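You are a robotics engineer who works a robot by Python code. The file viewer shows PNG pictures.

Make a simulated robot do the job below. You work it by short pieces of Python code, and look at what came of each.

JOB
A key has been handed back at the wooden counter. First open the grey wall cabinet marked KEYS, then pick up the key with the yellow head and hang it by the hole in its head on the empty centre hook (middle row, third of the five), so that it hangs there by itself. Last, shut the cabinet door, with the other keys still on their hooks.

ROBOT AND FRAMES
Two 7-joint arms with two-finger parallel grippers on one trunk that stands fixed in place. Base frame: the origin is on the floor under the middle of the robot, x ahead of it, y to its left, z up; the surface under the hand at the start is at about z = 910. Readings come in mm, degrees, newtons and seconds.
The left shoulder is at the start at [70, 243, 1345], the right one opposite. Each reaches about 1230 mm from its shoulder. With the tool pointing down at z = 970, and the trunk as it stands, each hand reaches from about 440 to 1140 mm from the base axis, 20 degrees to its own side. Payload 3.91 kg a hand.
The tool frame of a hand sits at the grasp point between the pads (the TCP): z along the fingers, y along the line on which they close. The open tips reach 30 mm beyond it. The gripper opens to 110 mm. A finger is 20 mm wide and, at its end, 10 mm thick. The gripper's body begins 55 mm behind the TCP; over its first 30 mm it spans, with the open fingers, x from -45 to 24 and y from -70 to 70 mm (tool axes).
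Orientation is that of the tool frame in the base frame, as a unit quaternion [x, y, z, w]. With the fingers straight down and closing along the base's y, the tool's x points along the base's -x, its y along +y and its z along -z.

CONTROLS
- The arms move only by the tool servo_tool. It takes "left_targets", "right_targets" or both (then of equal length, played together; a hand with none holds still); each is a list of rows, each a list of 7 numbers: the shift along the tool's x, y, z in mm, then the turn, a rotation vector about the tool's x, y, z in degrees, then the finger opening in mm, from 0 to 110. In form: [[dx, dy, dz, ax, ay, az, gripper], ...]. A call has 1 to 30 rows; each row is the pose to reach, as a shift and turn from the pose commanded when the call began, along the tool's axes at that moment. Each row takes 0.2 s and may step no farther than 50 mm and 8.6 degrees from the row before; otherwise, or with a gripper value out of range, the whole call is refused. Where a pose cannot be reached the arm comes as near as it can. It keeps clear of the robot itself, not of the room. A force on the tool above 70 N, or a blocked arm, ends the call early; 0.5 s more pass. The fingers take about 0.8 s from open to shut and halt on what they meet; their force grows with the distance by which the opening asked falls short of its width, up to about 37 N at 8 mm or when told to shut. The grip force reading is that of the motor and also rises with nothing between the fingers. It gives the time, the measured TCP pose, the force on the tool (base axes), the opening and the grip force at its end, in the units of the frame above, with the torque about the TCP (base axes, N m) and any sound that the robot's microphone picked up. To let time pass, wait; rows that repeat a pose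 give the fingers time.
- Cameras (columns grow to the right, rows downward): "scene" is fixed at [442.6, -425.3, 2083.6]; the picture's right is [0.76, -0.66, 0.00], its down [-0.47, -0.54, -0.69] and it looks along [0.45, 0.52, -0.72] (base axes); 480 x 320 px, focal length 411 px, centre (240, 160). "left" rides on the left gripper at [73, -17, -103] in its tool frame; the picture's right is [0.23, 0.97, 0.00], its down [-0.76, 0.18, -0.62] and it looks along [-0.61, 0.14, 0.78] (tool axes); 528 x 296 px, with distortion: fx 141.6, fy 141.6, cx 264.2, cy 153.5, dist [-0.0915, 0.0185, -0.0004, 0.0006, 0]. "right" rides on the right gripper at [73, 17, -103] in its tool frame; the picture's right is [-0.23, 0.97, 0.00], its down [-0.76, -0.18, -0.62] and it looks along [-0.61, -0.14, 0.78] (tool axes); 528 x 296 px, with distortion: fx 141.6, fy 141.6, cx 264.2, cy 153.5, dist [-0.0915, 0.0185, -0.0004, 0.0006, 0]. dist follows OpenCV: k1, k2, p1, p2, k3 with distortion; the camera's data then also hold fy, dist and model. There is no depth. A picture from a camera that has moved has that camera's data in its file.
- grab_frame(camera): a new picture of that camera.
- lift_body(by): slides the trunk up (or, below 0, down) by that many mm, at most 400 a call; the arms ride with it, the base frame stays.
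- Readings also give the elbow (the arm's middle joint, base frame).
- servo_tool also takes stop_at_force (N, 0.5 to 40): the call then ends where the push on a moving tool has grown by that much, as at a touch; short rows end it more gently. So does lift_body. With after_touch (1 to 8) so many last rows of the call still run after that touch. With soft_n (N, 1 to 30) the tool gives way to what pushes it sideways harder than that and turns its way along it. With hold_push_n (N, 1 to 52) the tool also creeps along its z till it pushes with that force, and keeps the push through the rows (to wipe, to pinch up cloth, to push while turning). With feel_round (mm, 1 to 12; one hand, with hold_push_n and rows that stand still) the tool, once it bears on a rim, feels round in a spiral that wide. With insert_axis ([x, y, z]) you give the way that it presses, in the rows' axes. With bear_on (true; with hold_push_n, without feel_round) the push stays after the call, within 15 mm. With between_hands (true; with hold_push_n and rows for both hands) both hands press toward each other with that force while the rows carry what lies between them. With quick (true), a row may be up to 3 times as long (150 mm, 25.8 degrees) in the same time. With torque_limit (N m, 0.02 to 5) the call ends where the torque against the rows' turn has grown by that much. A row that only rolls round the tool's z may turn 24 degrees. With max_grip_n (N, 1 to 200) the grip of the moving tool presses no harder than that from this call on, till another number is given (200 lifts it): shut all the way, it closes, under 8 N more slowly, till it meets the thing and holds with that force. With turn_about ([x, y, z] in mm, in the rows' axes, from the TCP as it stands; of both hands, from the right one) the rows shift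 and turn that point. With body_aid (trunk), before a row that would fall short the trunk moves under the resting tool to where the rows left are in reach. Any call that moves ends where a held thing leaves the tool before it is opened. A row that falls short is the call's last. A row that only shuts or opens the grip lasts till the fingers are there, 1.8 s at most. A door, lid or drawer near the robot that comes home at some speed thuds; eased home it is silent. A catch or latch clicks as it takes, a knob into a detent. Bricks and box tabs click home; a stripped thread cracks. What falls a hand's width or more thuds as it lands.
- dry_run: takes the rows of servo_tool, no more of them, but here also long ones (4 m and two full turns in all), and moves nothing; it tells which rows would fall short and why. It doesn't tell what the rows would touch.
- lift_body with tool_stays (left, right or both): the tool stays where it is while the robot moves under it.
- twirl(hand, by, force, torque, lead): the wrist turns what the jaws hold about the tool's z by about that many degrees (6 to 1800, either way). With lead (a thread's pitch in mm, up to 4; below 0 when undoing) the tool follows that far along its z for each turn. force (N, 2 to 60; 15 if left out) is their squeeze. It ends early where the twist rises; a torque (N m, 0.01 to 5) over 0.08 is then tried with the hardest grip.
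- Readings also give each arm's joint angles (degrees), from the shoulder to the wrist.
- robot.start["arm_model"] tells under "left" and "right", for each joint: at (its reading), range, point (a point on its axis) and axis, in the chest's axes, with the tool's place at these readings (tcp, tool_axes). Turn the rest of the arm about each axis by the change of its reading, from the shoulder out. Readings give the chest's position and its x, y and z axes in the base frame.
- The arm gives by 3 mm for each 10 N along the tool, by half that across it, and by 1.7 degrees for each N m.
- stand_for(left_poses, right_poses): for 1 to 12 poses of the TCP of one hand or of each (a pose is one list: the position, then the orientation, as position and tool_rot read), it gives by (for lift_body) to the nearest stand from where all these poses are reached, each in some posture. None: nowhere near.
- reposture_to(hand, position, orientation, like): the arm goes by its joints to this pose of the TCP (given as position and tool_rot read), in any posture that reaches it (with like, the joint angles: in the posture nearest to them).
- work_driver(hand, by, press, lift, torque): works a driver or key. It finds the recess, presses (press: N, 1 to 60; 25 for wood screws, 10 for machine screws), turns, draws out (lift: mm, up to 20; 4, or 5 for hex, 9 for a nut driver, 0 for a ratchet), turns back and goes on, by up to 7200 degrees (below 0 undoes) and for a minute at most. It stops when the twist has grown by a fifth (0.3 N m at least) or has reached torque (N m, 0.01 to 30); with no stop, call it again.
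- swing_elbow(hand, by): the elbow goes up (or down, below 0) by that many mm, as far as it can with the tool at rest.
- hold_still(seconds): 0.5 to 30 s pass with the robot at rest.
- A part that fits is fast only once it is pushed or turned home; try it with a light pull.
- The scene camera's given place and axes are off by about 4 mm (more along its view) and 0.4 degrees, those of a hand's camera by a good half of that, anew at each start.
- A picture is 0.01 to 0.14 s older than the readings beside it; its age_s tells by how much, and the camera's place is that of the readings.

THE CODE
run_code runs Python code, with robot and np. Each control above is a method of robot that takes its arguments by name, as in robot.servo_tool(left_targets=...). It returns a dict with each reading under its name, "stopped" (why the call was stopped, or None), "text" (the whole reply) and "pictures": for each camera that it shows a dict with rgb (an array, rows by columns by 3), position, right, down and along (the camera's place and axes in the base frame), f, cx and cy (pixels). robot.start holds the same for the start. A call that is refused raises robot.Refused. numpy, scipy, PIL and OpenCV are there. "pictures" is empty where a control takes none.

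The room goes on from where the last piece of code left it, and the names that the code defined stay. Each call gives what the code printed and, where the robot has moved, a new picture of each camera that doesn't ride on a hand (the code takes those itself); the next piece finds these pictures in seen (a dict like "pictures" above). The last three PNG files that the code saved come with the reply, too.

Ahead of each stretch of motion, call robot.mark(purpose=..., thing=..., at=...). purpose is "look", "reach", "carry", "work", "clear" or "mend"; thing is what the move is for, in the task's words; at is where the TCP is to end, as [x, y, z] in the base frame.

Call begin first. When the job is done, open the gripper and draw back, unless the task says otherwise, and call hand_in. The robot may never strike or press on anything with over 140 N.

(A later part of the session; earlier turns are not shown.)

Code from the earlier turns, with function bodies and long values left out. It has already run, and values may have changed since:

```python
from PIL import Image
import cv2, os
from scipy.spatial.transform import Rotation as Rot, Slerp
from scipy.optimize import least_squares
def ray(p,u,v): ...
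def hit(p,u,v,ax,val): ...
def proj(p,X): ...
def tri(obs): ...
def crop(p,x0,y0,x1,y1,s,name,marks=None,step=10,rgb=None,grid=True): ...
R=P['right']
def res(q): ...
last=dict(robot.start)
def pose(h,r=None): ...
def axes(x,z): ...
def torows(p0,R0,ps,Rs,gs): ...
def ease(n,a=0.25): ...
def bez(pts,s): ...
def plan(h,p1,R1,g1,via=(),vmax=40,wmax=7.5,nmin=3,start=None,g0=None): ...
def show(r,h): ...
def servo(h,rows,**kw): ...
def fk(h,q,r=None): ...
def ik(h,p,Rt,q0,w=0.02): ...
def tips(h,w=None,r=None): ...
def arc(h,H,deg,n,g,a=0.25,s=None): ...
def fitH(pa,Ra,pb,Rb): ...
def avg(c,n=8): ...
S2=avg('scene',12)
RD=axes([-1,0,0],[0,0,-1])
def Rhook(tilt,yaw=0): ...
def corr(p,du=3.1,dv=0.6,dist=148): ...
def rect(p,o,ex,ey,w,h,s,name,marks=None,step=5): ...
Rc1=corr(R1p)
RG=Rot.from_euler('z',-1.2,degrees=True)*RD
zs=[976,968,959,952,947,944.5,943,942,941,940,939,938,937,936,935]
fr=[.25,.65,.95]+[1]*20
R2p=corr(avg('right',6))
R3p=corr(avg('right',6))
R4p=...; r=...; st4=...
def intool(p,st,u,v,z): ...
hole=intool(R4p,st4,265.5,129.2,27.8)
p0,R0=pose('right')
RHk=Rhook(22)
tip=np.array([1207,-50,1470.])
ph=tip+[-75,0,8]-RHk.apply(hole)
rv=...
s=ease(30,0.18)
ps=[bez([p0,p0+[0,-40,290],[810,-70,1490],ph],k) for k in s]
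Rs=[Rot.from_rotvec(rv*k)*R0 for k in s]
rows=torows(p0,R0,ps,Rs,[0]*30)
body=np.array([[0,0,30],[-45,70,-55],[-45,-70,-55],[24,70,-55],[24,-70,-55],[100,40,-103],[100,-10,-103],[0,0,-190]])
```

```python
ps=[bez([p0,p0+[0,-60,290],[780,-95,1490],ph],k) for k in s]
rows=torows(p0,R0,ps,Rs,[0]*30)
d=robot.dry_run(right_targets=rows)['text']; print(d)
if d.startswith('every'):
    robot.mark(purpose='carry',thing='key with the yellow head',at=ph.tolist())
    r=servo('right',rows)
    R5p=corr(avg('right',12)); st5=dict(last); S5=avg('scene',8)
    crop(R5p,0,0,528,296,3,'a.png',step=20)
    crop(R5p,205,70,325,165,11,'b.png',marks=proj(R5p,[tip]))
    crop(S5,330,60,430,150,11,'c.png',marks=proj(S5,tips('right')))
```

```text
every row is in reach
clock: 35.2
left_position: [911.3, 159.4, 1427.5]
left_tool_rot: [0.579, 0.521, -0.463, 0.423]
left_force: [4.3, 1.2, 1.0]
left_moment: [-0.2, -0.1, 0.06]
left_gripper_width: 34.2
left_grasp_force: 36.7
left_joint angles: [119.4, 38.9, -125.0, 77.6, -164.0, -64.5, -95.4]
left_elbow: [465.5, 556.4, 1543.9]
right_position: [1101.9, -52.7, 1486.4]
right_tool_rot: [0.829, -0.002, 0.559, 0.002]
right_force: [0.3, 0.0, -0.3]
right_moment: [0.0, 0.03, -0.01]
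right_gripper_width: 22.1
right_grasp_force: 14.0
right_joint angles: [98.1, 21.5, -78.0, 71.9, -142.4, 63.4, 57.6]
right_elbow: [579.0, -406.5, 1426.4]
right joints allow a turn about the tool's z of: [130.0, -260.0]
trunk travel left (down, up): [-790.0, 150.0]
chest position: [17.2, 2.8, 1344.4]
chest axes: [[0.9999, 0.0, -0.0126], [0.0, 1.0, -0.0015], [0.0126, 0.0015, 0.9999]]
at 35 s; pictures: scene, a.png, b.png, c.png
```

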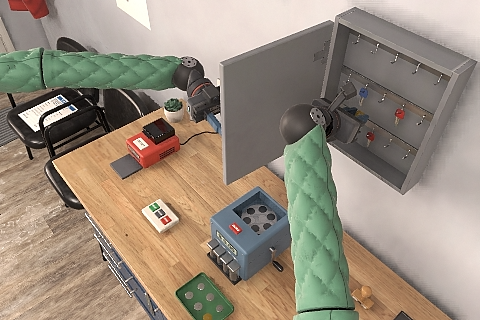

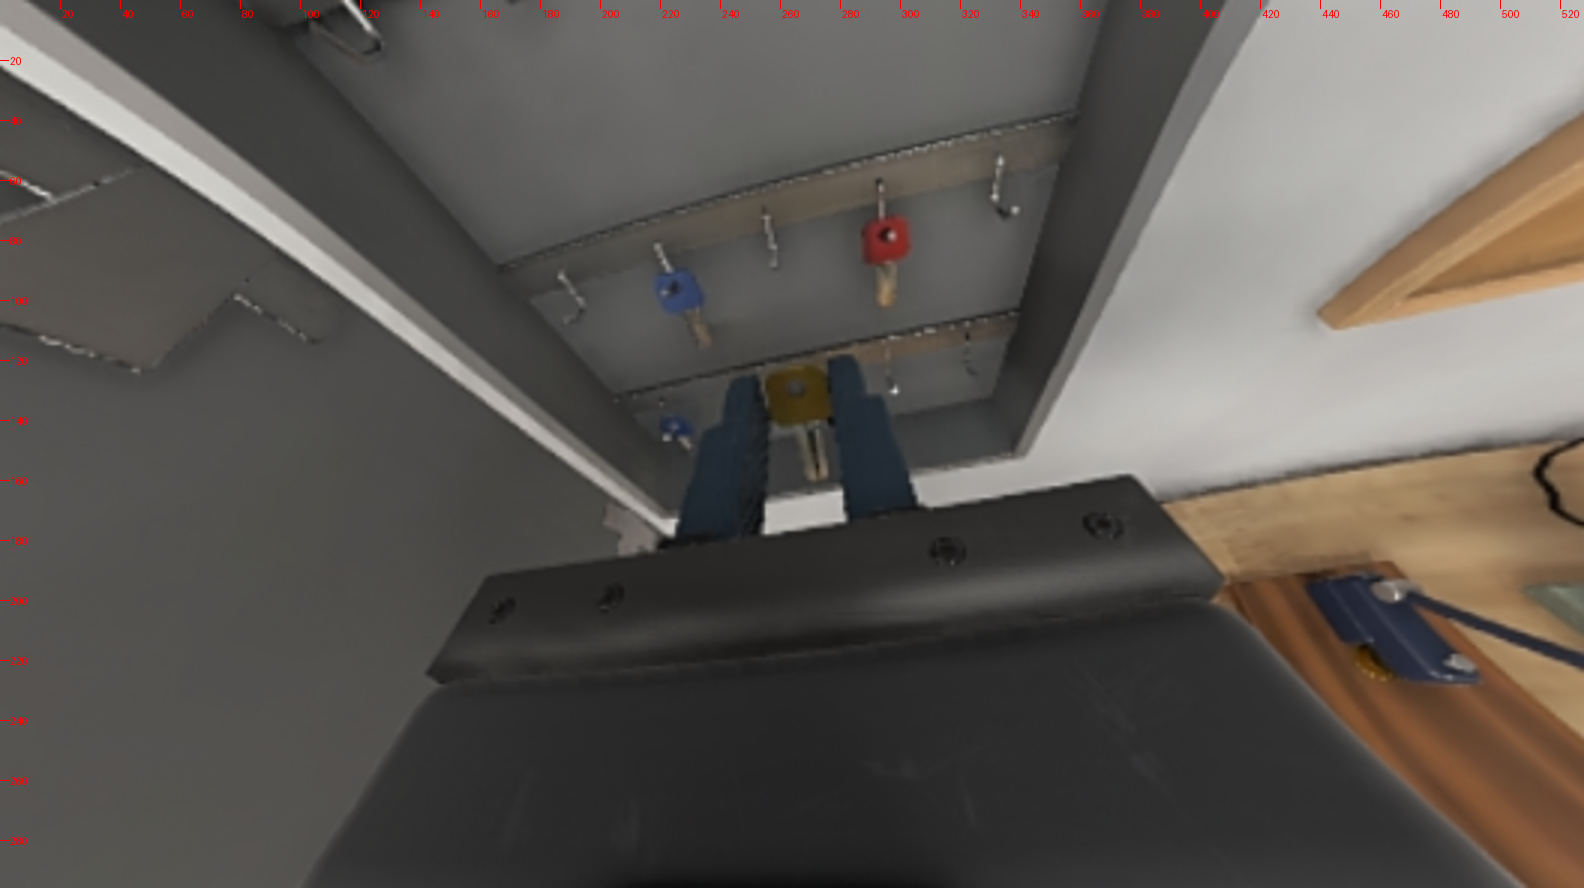

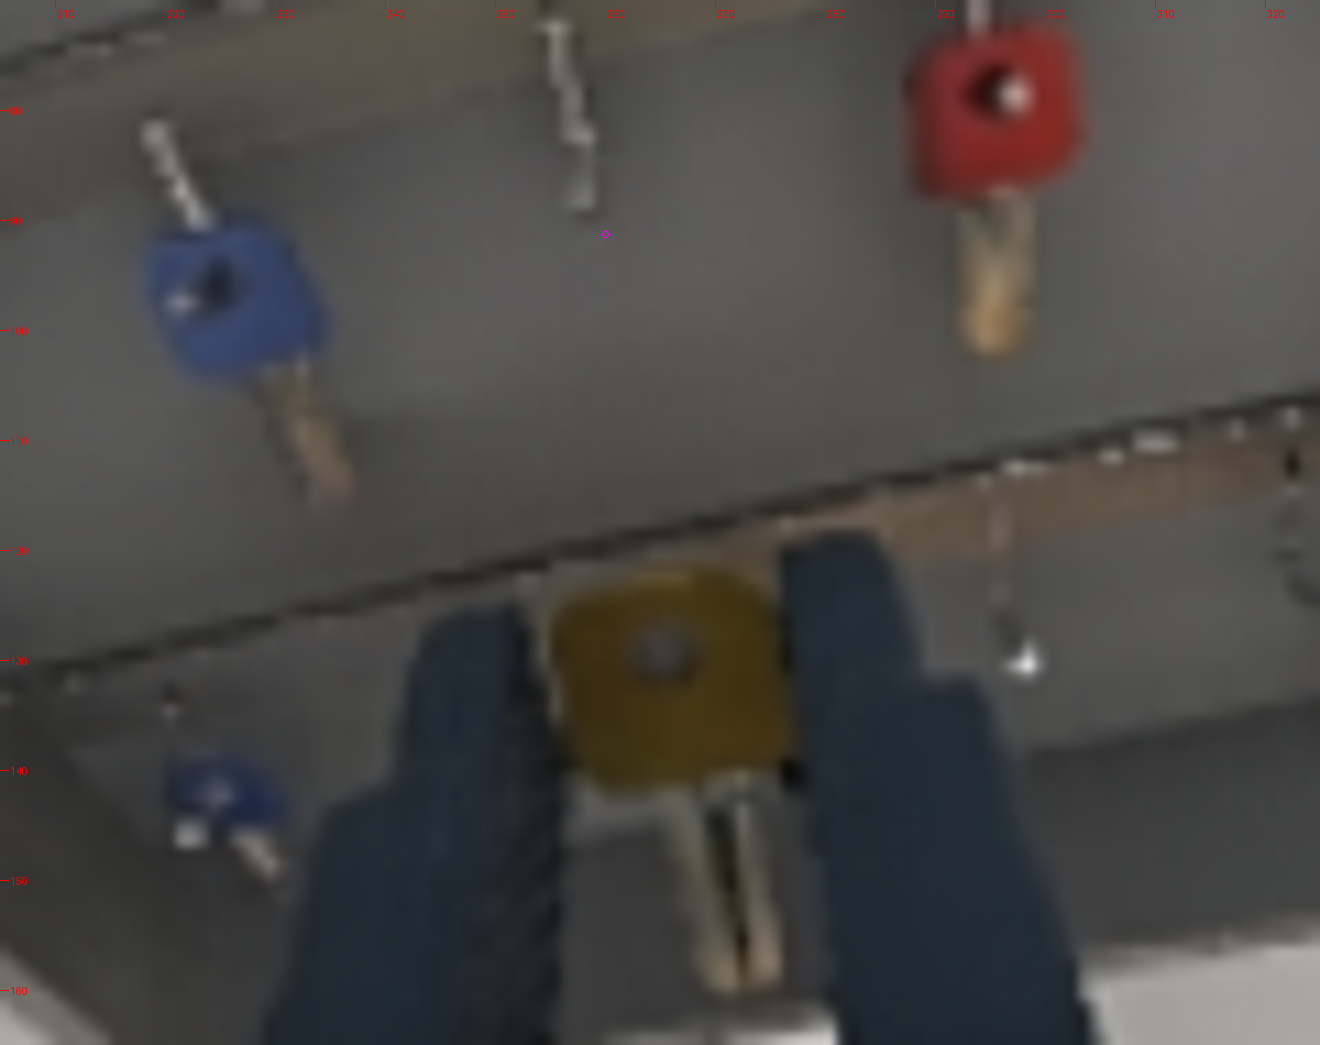

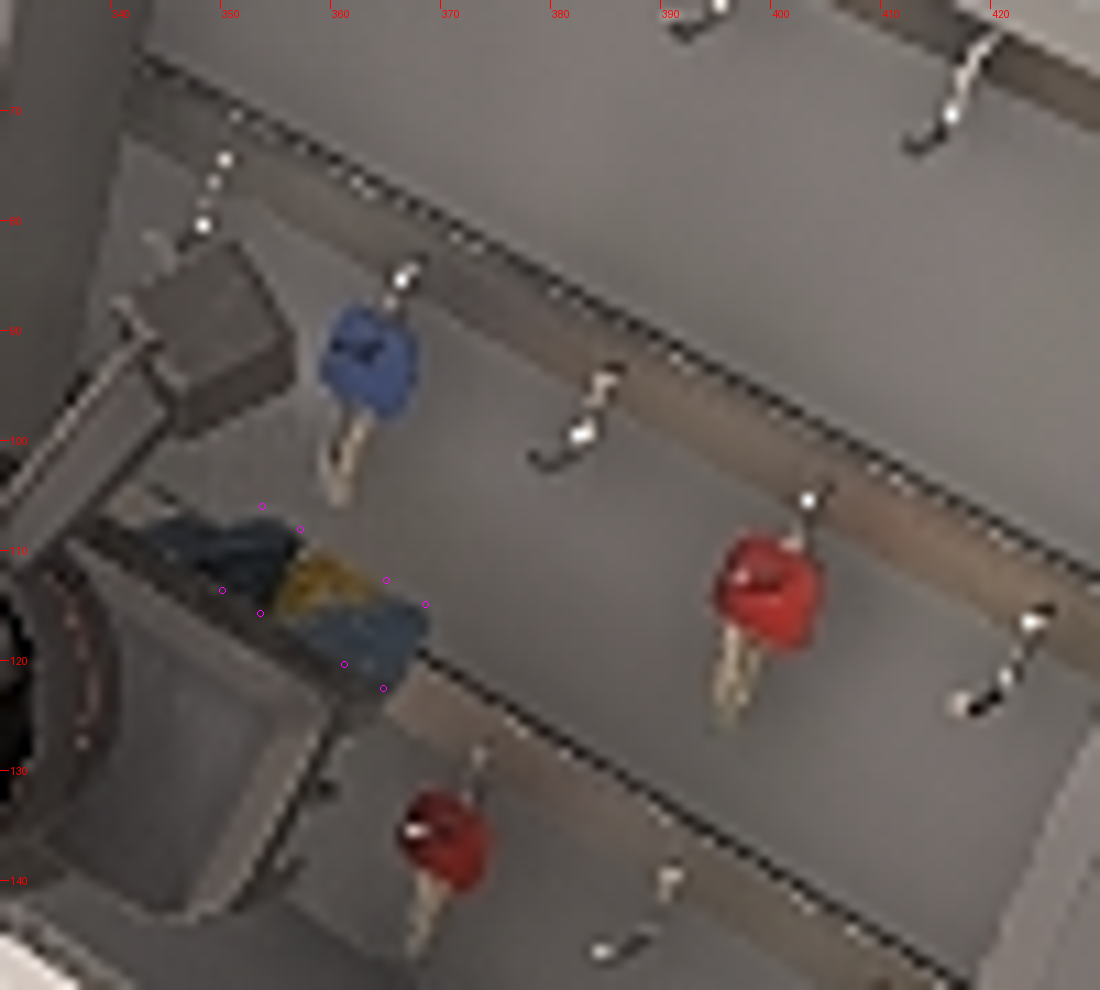

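```python
def gam(p,g=1.7): return np.clip(p['rgb'].astype(float)*g,0,255).astype(np.uint8)
crop(R5p,175,60,270,120,15,'a.png',step=5,rgb=gam(R5p))
crop(R5p,250,42,345,105,15,'b.png',step=5,rgb=gam(R5p))
crop(R5p,90,0,185,45,15,'c.png',step=5,rgb=gam(R5p))
Sc=corr(S2,-0.3,1.2,1000)
print('tip',tri([(Sc,378.2,101.3),(R5p,257.8,87.5)]))
print('red',tri([(Sc,397.4,112.3),(R5p,297,78.5)]))
print('h5',tri([(Sc,417.2,123.8),(R5p,338.5,70)]))
print('root',tri([(Sc,385,94.7),(R5p,255.2,72)]))
```

```text
tip (array([1210.69,  -48.24, 1473.23]), [0.85, 0.85])
red (array([1209.45, -102.83, 1473.68]), [0.74, 0.74])
h5 (array([1205.7 , -156.76, 1475.75]), [0.62, 0.62])
root (array([1232.51,  -48.99, 1483.31]), [1.5, 1.5])
at 35 s; pictures: a.png, b.png, c.png
```

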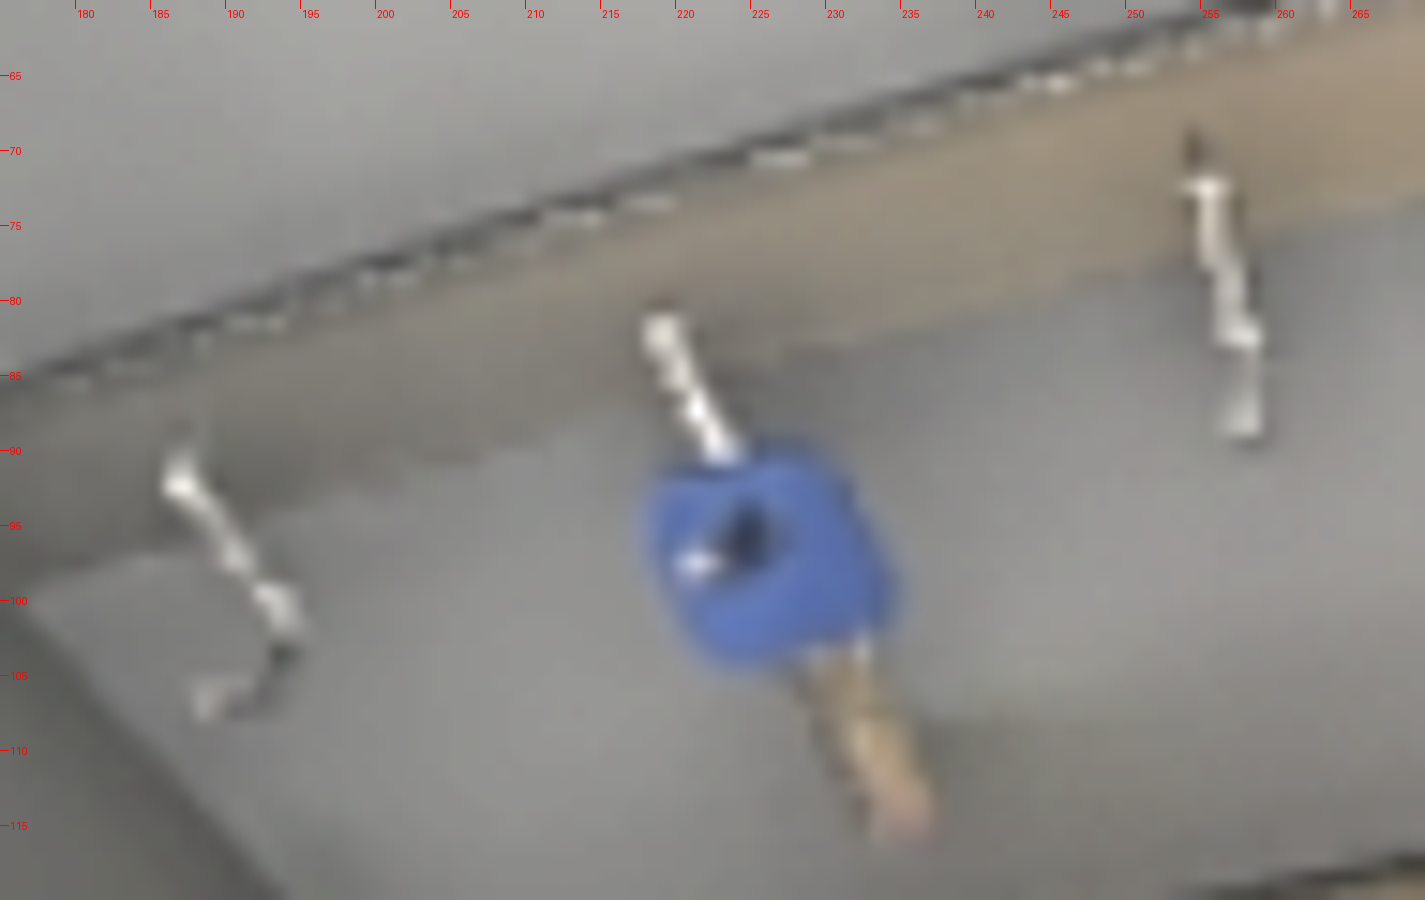

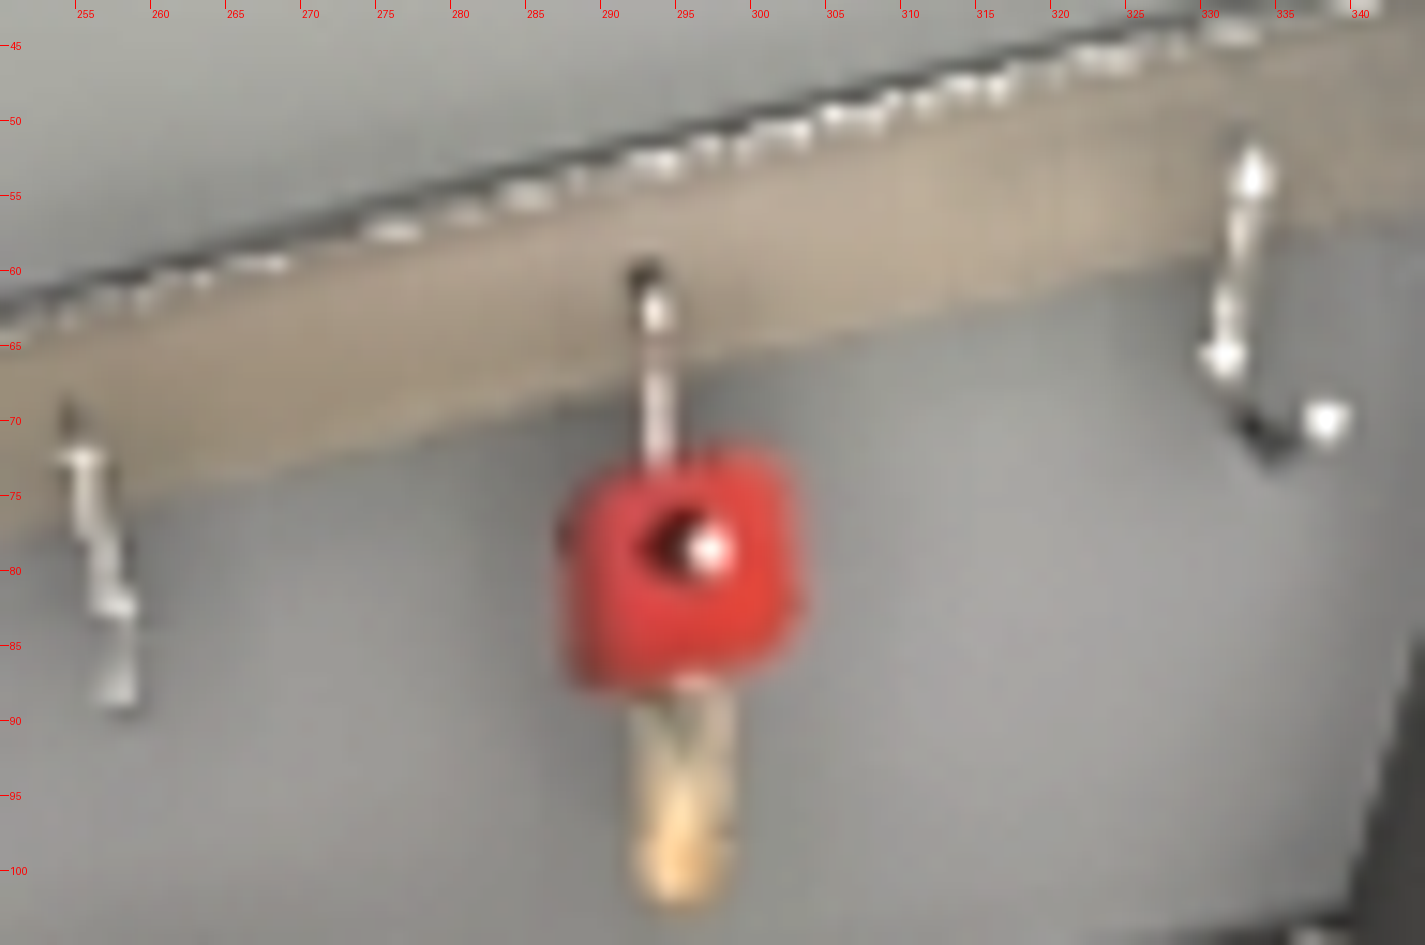

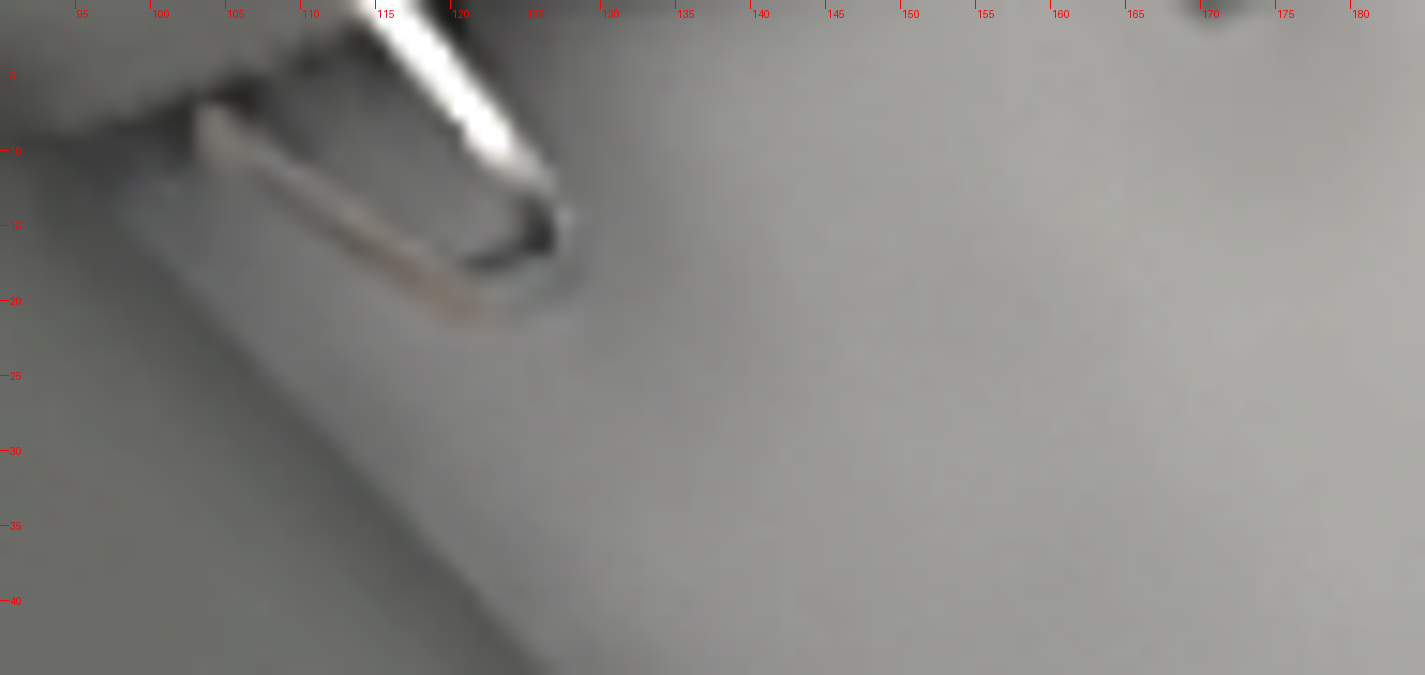

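```python
y3=-48.7; dy=53.6
def G(p,g=1.7): q=dict(p); q['rgb']=gam(p,g); return q
ims=[]
for p,y,z in [(G(R5p),y3+2*dy,1470+111),(G(R5p),y3+2*dy,1470),(G(R5p),y3-2*dy,1470),(Sc,y3,1470+111),(Sc,y3,1470),(Sc,y3-2*dy,1470)]:
    rect(p,[1220,y,z],[1,0,0],[0,0,-1],50,50,10,'t.png'); ims.append(np.array(Image.open('t.png')))
Image.fromarray(np.vstack([np.hstack(ims[:3]),np.hstack(ims[3:])])).save('a.png'); os.remove('t.png')
for uv in [(105,8),(113,14),(121,19.7),(125,19),(127,15.5),(123,9.5)]: print(hit(R5p,*uv,1,y3+2*dy))
```

```text
[1207.3    58.5  1589.78]
[1210.26   58.5  1585.82]
[1213.93   58.5  1581.33]
[1219.82   58.5  1580.4 ]
[1226.44   58.5  1581.34]
[1227.6   58.5 1585.2]
at 35 s; pictures: a.png
```

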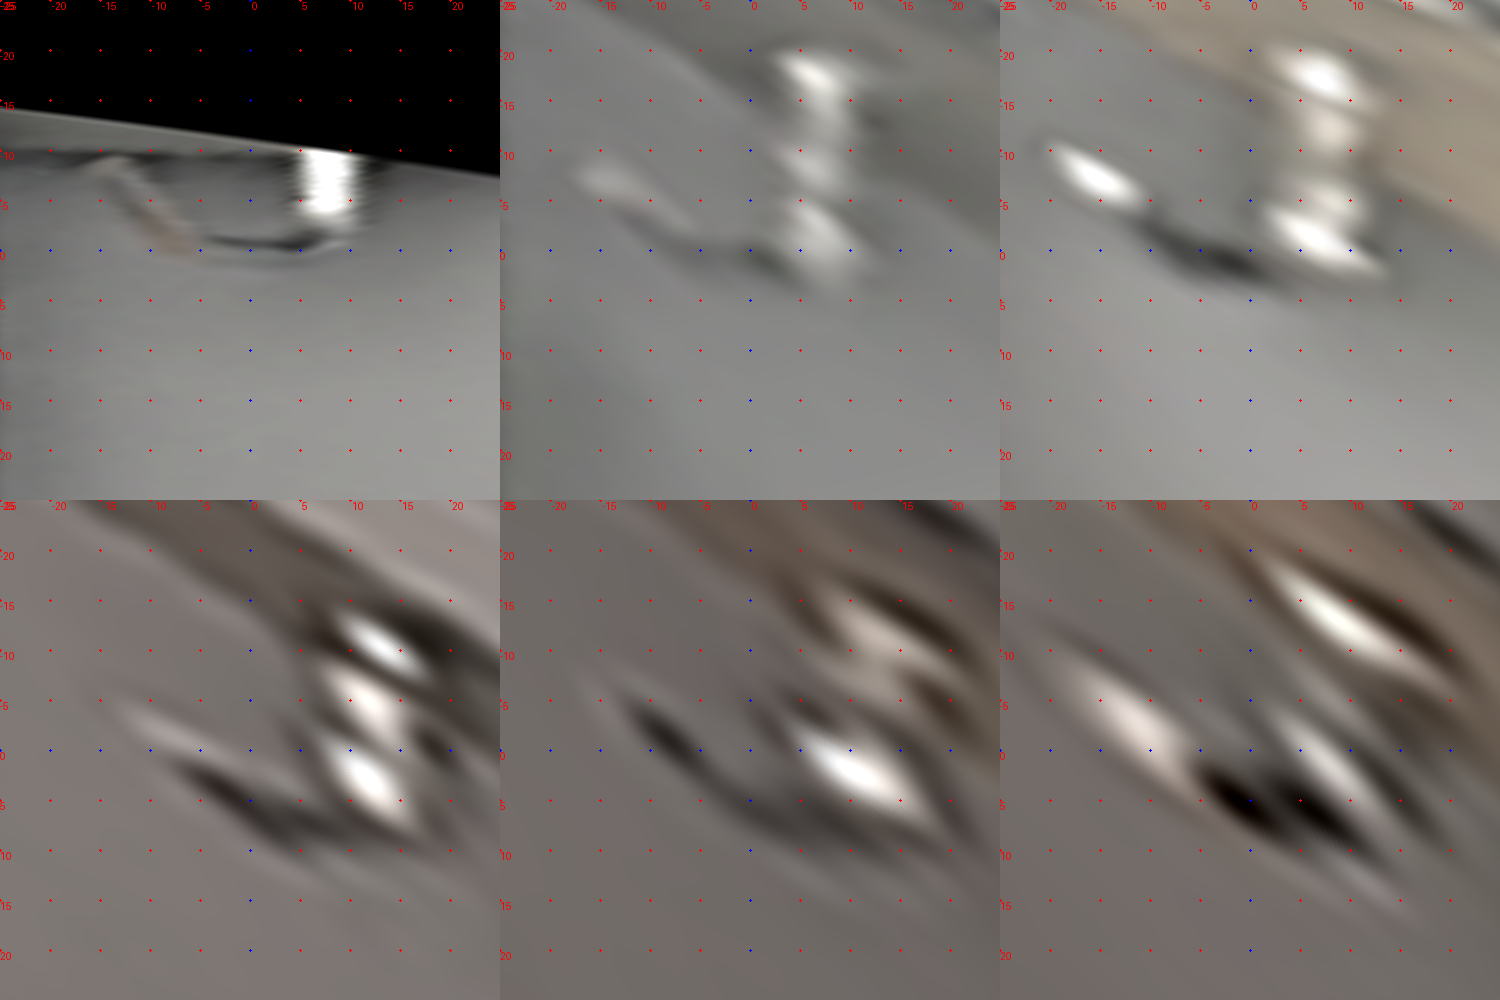

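```python
def holew(r=None):
    p,Rr=pose('right',r); return p+Rr.apply(hole)
def tilt_of(r=None):
    z=pose('right',r)[1].apply([0,0,1]); return np.degrees(np.arcsin(-z[2]))
tip=np.array([1207,-48.7,1476.])
Rn=Rhook(28); pn=tip+[-21,0,7]-Rn.apply(hole)
robot.mark(purpose='carry',thing='key with the yellow head',at=pn.tolist())
r=servo('right',plan('right',pn,Rn,0,vmax=12))
print(holew(),tilt_of())
R6p=corr(avg('right',12)); st6=dict(last); S6=corr(avg('scene',8),-0.3,1.2,1000)
crop(R6p,0,0,528,296,3,'a.png',step=20,rgb=gam(R6p,1.4))
crop(R6p,205,80,325,165,12,'b.png',marks=proj(R6p,[tip]),step=5,rgb=gam(R6p))
crop(S6,340,50,440,140,11,'c.png',marks=proj(S6,tips('right')))
```

```text
clock: 37.0
left_position: [911.2, 159.3, 1427.5]
left_tool_rot: [0.579, 0.521, -0.463, 0.423]
left_force: [4.1, -0.2, 0.5]
left_moment: [-0.15, -0.1, 0.07]
left_gripper_width: 34.2
left_grasp_force: 37.0
left_joint angles: [119.5, 38.9, -124.9, 77.7, -164.0, -64.4, -95.3]
left_elbow: [465.5, 556.4, 1543.9]
right_position: [1159.0, -50.6, 1492.3]
right_tool_rot: [0.856, -0.001, 0.517, 0.001]
right_force: [0.4, 0.3, 0.0]
right_moment: [-0.01, 0.02, 0.02]
right_gripper_width: 22.1
right_grasp_force: 13.3
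right_joint angles: [99.4, 14.6, -76.8, 55.9, -134.4, 60.9, 47.2]
right_elbow: [594.2, -344.8, 1440.8]
right joints allow a turn about the tool's z of: [140.0, -230.0]
trunk travel left (down, up): [-790.0, 150.0]
chest position: [17.4, 3.2, 1344.4]
chest axes: [[0.9999, 0.0, -0.0128], [0.0, 1.0, -0.0018], [0.0128, 0.0018, 0.9999]]
[1185.7   -49.99 1483.33] 27.73834144621351
at 37 s; pictures: scene, a.png, b.png, c.png
```

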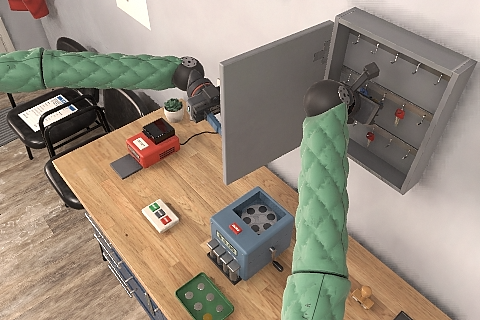

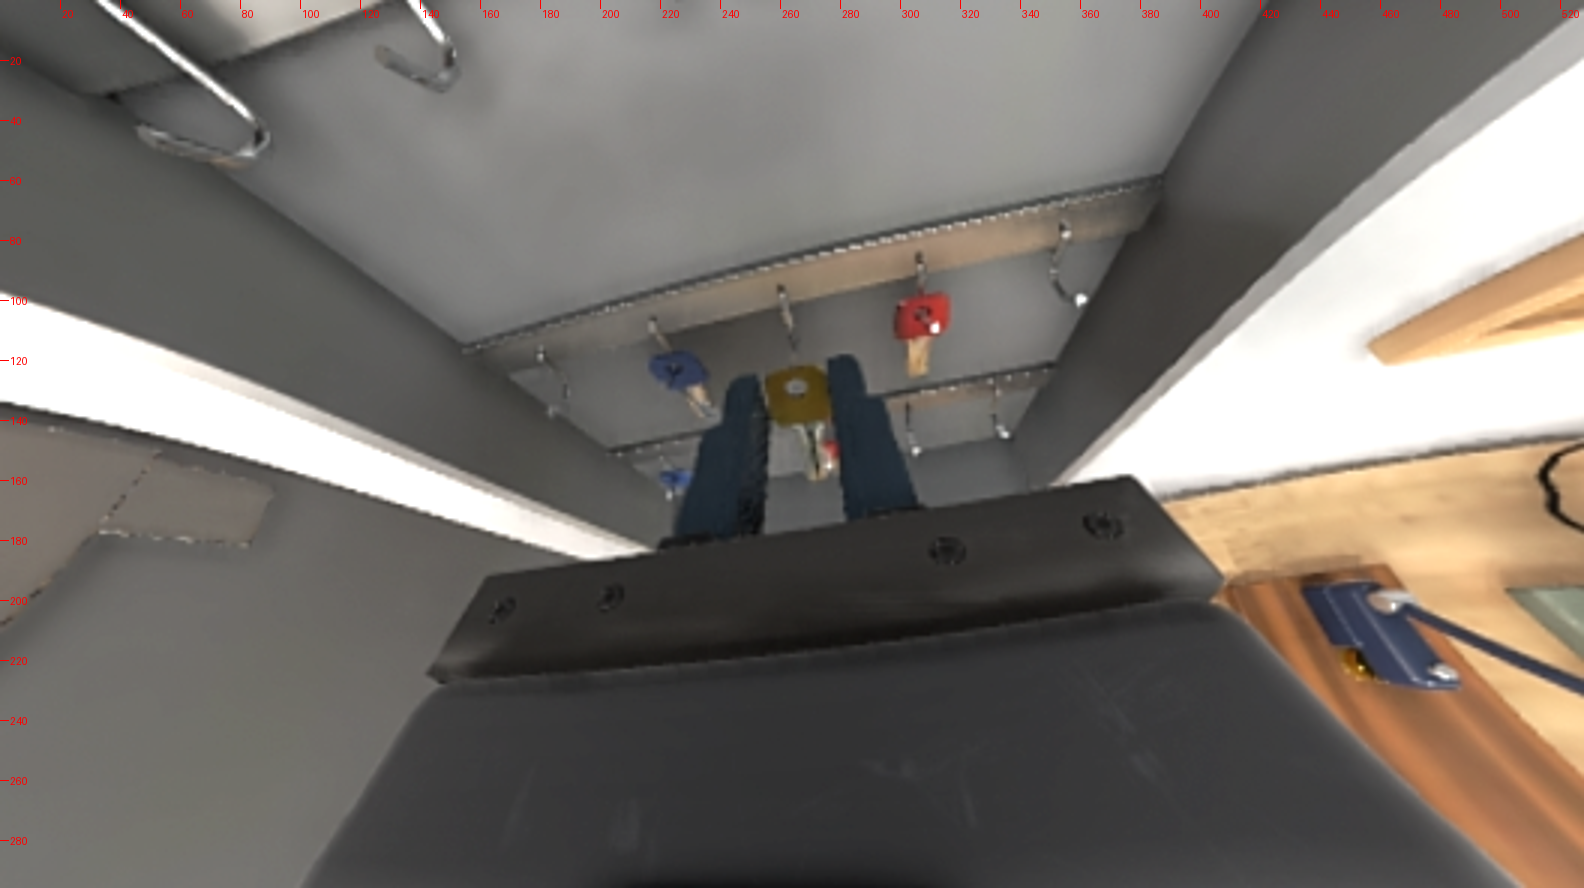

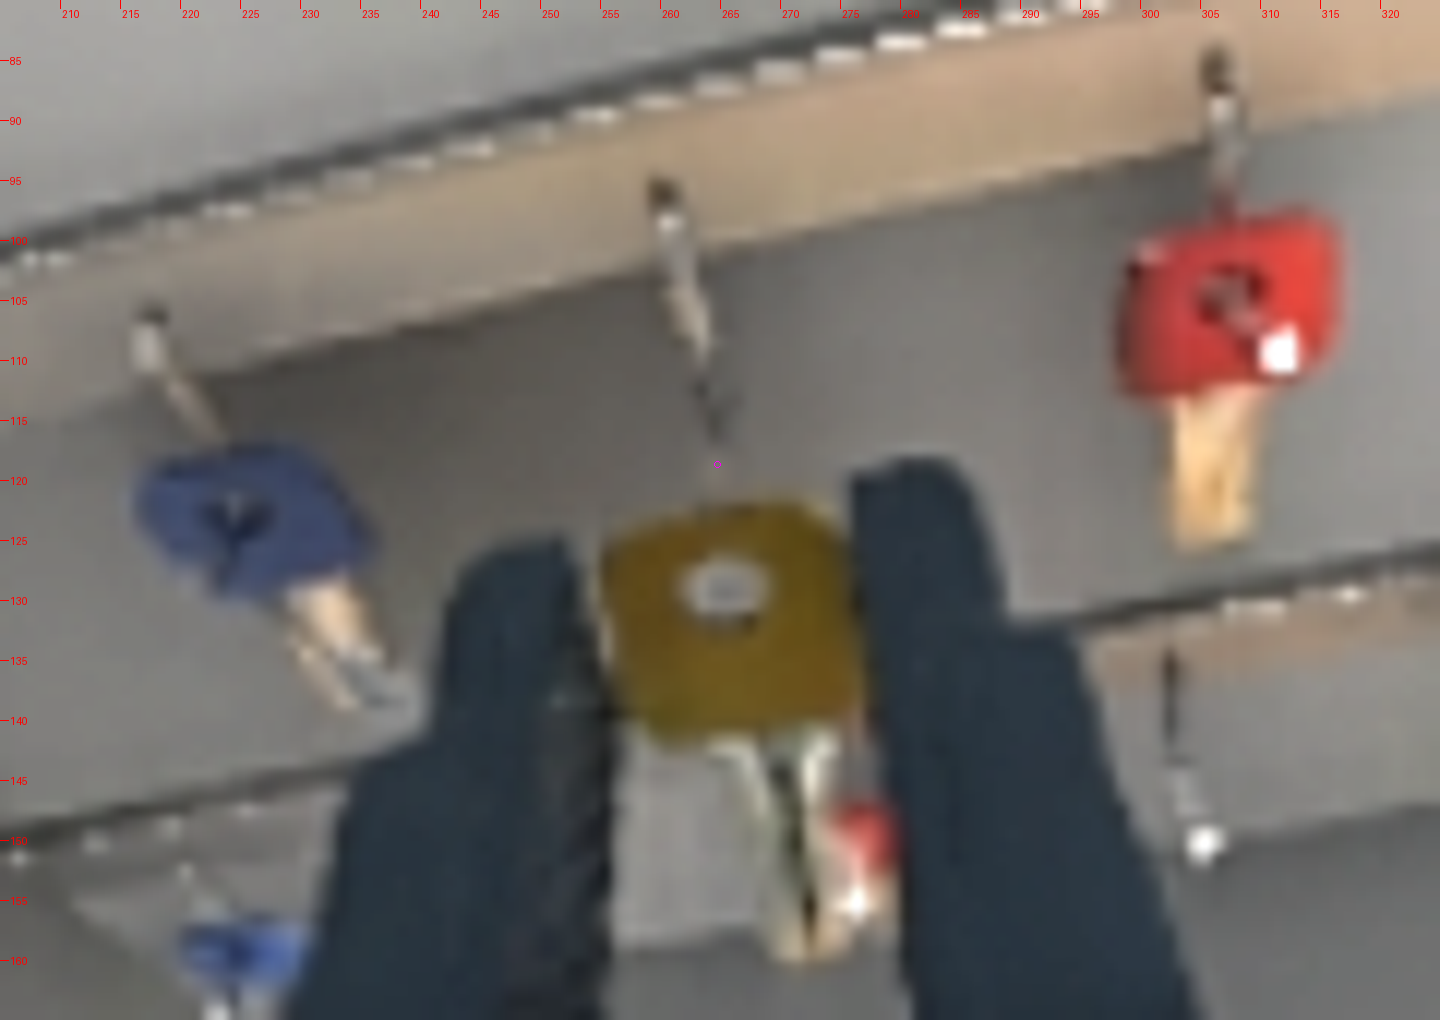

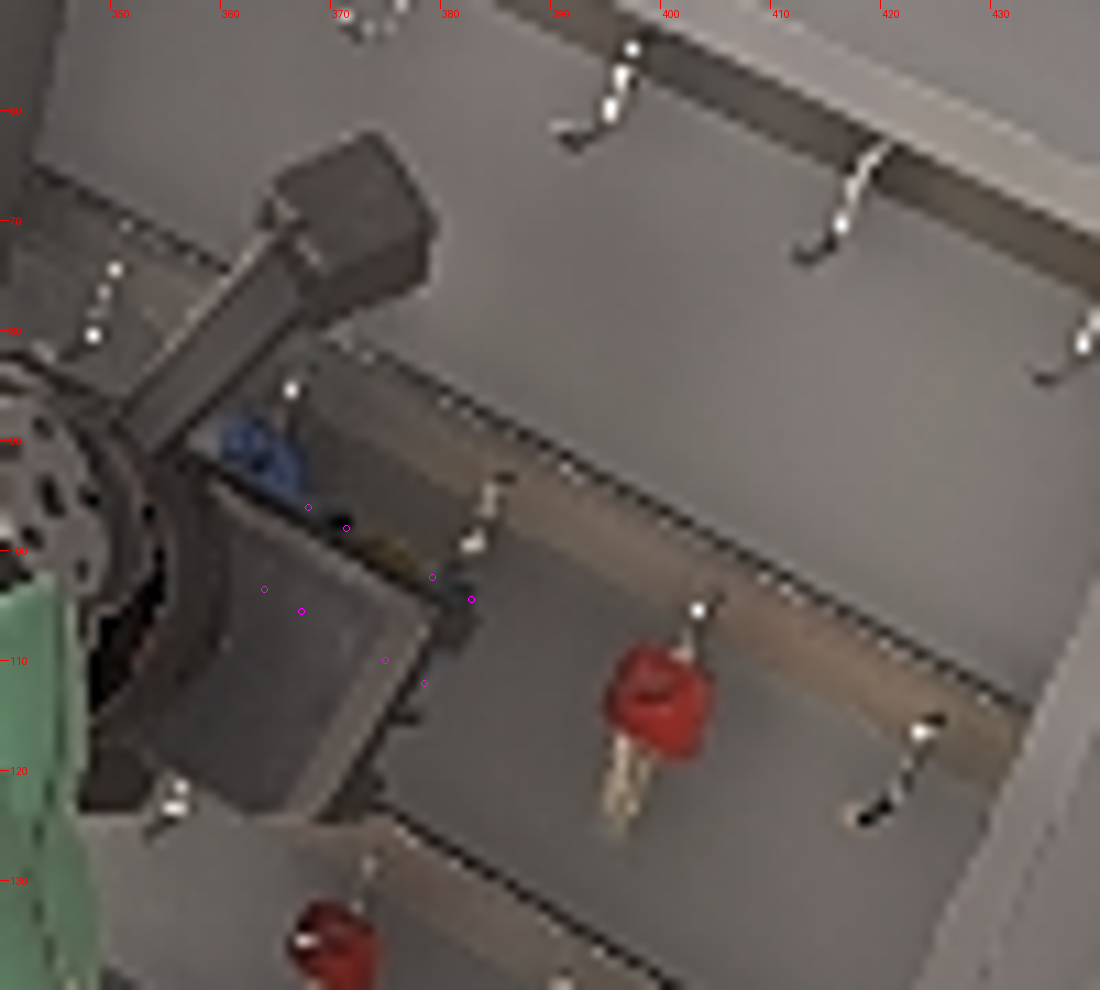

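```python
crop(R6p,170,100,245,150,18,'a.png',step=5,rgb=gam(R6p))
crop(R6p,290,65,370,160,13,'b.png',step=5,rgb=gam(R6p,1.0))
crop(R6p,35,0,165,65,11,'c.png',step=5,rgb=gam(R6p,1.4))
for n,a,b in [('t4',(297.2,78.6),(311.6,109.4)),('t5',(338.4,69.9),(360.2,99.8)),('t2',(221.3,97.4),(223.3,128.2)),('t1',(188.7,106.8),(183.8,137)),
  ('root3',(254.5,69.5),(260.2,95.8)),('root4',(293,60.4),(306.3,85.8)),('hl3',(255.4,72.4),(260.7,98.3)),('hl4',(293.7,62.6),(306.7,89.1)),('b4',(298,130.1),(305.3,150.2))]:
    print(n,tri([(R5p,*a),(R6p,*b)]))
```

```text
t4 (array([1205.75, -101.91, 1476.81]), [0.24, 0.24])
t5 (array([1207.07, -156.62, 1475.48]), [0.5, 0.5])
t2 (array([1206.98,    4.28, 1475.85]), [1.36, 1.36])
t1 (array([1208.86,   60.49, 1474.44]), [0.36, 0.36])
root3 (array([1228.37,  -48.75, 1490.84]), [0.01, 0.01])
root4 (array([1229.64, -101.5 , 1489.15]), [0.59, 0.59])
hl3 (array([1229.65,  -48.53, 1485.78]), [0.23, 0.23])
hl4 (array([1225.97, -101.37, 1487.89]), [0.86, 0.86])
b4 (array([1206.46, -101.7 , 1364.48]), [0.17, 0.17])
at 37 s; pictures: a.png, b.png, c.png
```

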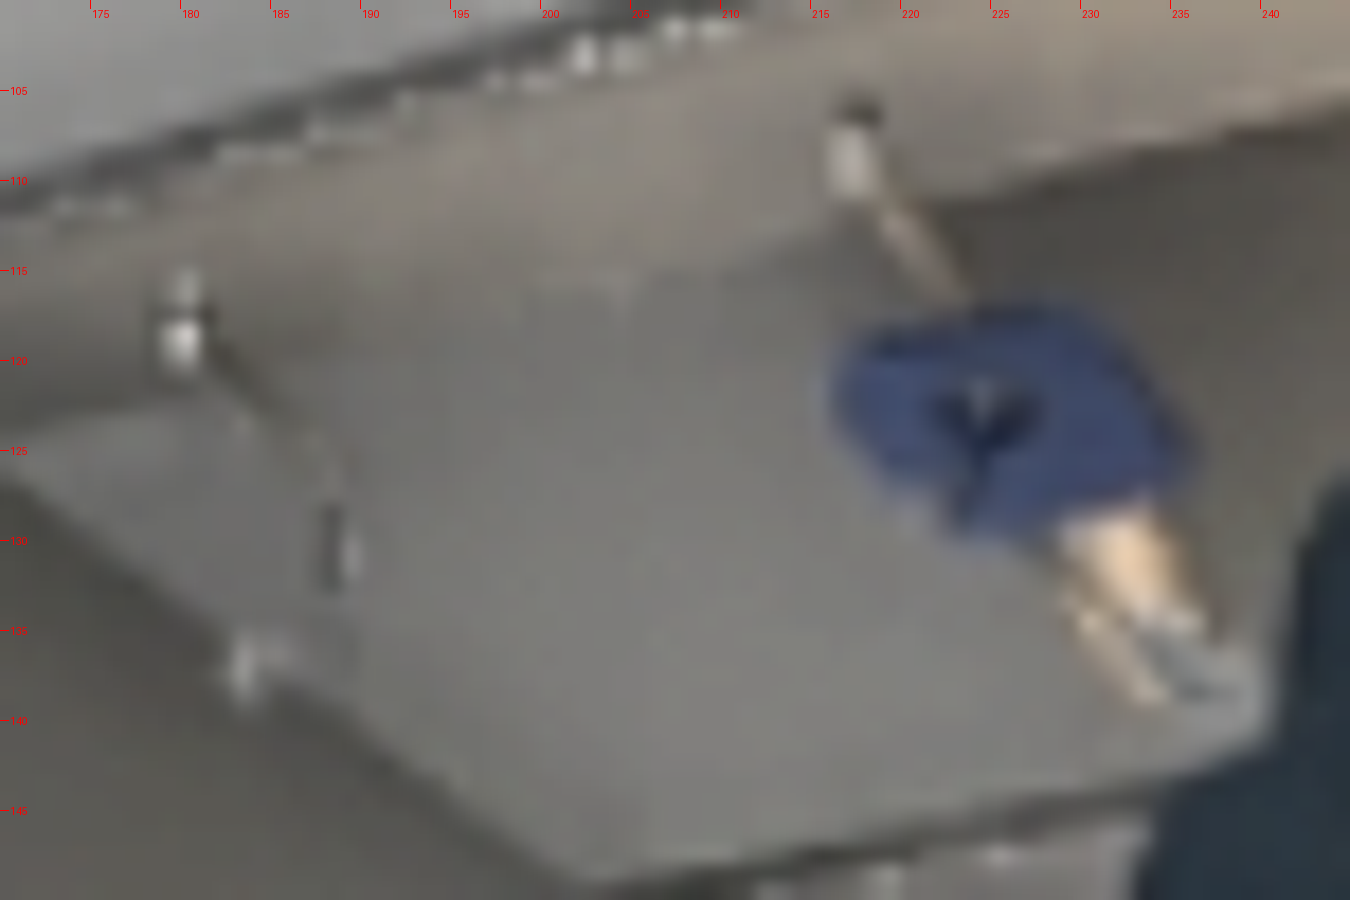

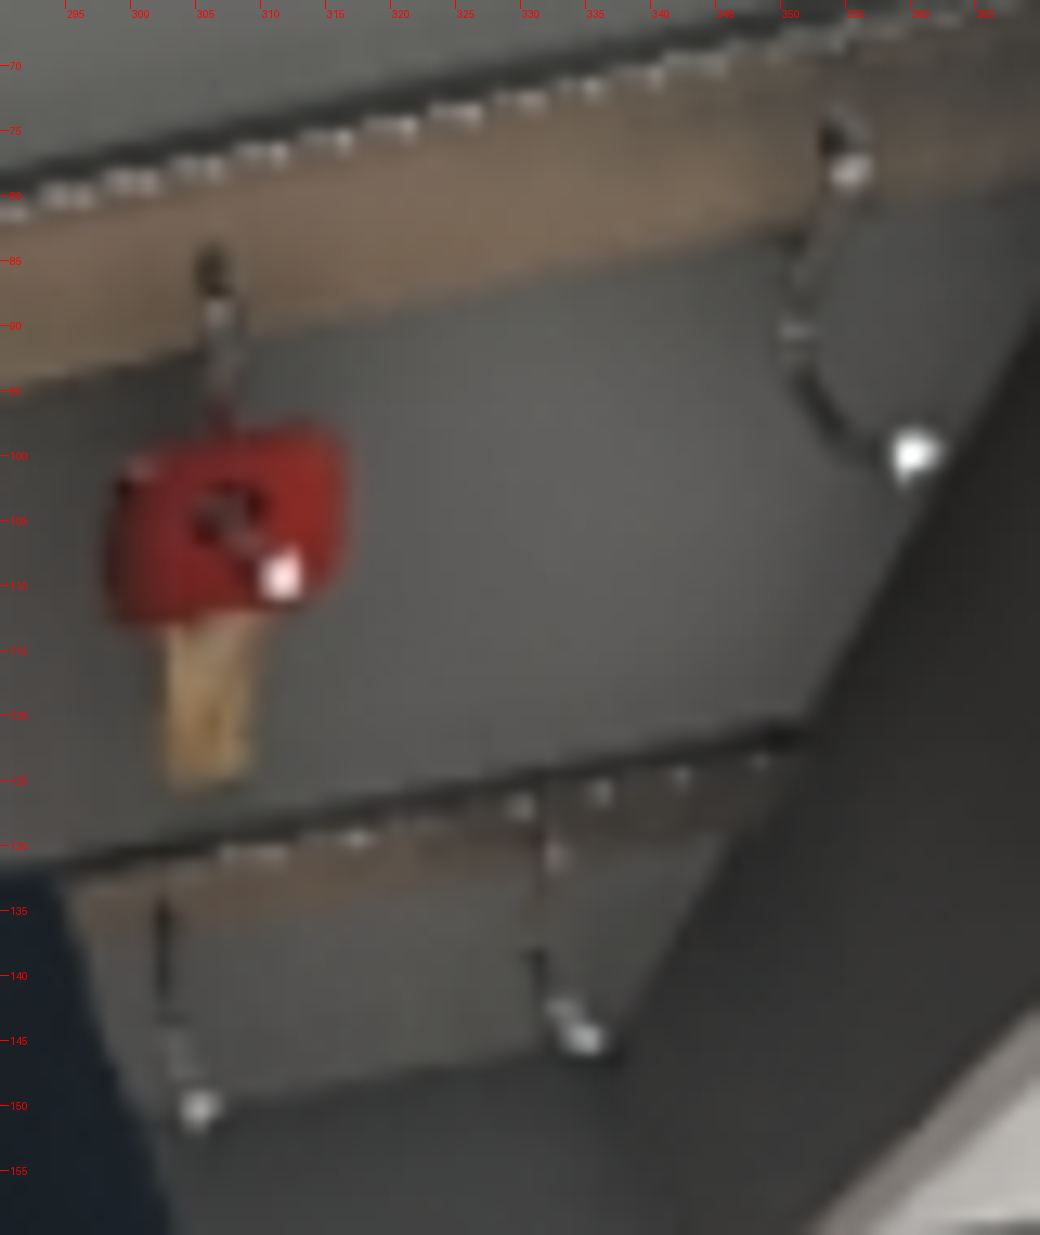

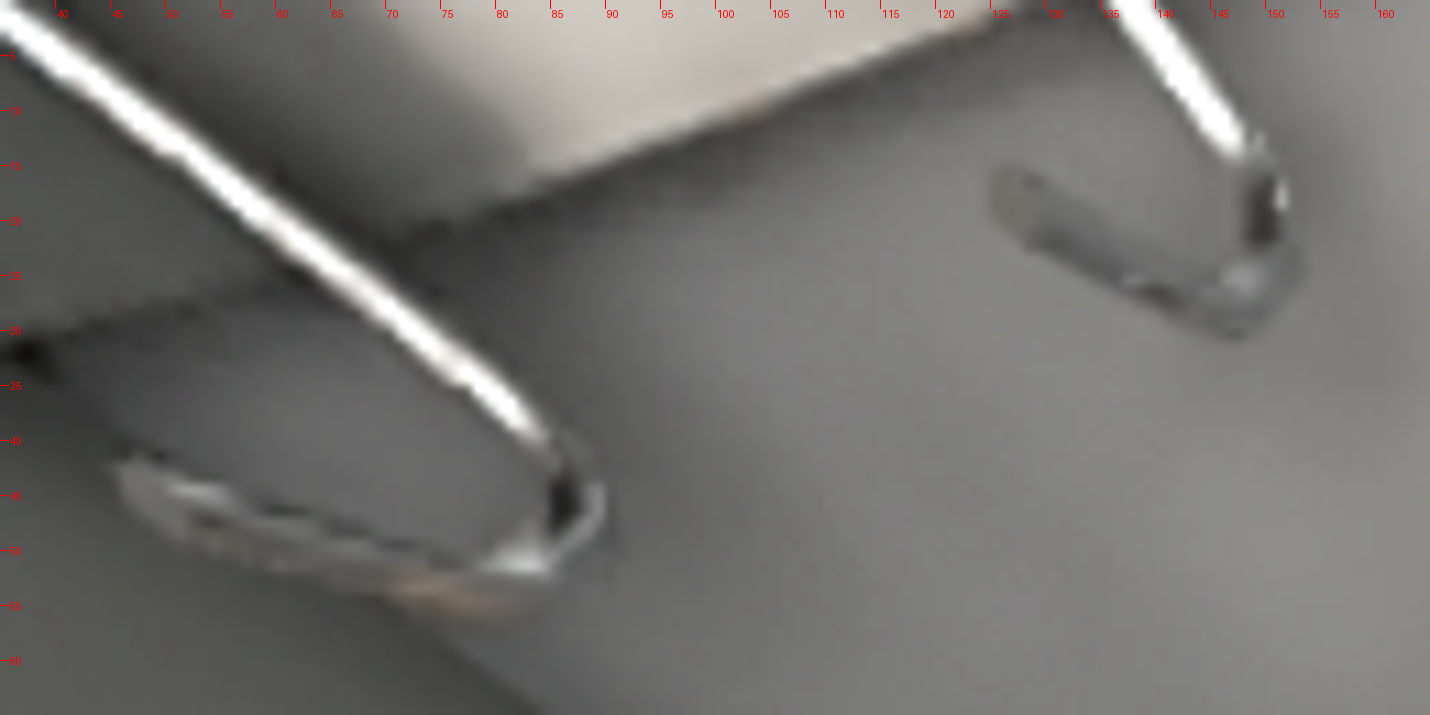

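```python
obs=[(R5p,1,0,297.2,78.6),(R5p,2,0,338.4,69.9),(R5p,-1,0,221.3,97.4),(R5p,-2,0,188.7,106.8),(R5p,0,0,257.7,87.8),(R5p,1,-1,298,130.1),(R5p,-2,1,105,8.5),(R5p,-2,-1,222.1,145.7),
(R6p,1,0,311.6,109.4),(R6p,2,0,360.2,99.8),(R6p,-1,0,223,128.3),(R6p,-2,0,183.8,137),(R6p,1,-1,305.3,150.2),(R6p,2,-1,335,144.8),(R6p,0,-1,276.4,155),(R6p,-2,1,49,45),(R6p,-1,1,127.5,18.3)]
def gp(q,i,j): return q[:3]+np.array([q[5]*i,-q[3]*i,q[4]*j+q[6]*i])+[q[7]*j,q[8]*j,0]
f=lambda q:np.concatenate([(proj(p,gp(q,i,j))-[u,v])*(0.4 if j==1 else 1) for p,i,j,u,v in obs]+[q[5:]*1.0])
sg=least_squares(f,[1207,-48.6,1476,53.6,112,0,0,0,0]); print(sg.x); print(sg.fun.round(1))
q=sg.x; ims=[]
for i,j in [(-2,1),(-1,1),(2,0)]:
    rect(G(R6p,1.4),gp(q,i,j)+[10,0,0],[1,0,0],[0,0,-1],40,40,12,'t.png'); ims.append(np.array(Image.open('t.png')))
Image.fromarray(np.hstack(ims)).save('a.png'); os.remove('t.png')
crop(corr(R),190,95,345,160,9,'b.png',marks=proj(corr(R),tips('right',w=112.5,r=robot.start)))
print('red hole',hit(R6p,307.5,104.5,1,gp(q,1,0)[1]),tri([(R5p,295.5,78.3),(R6p,307.5,104.5)]),tri([(R5p,224.8,95.8),(R6p,224.8,123.2)]))
print(intool(R6p,st6,265.4,129.0,27.8))
```

```text
[1206.57  -48.71 1476.21   53.57  112.35   -0.02   -0.11   -0.33   -0.26]
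[-0.   0.2 -0.7  0.2  0.4 -0.   0.3 -0.2  0.4  0.2  0.   0.1  0.5  0.6  0.4 -0.3  0.3 -0.3  0.2 -0.1 -1.4  0.2 -0.2  0.4  0.2 -0.1  0.2 -0.1  0.1
  0.3 -0.1 -0.3  0.  -0.4 -0.  -0.1 -0.3 -0.3]
red hole [1223.49 -102.28 1465.09] (array([1222.54, -102.55, 1466.35]), [0.59, 0.59]) (array([1220.05,    4.72, 1468.34]), [0.06, 0.06])
[ 6.61 -1.78 27.8 ]
at 37 s; pictures: a.png, b.png
```

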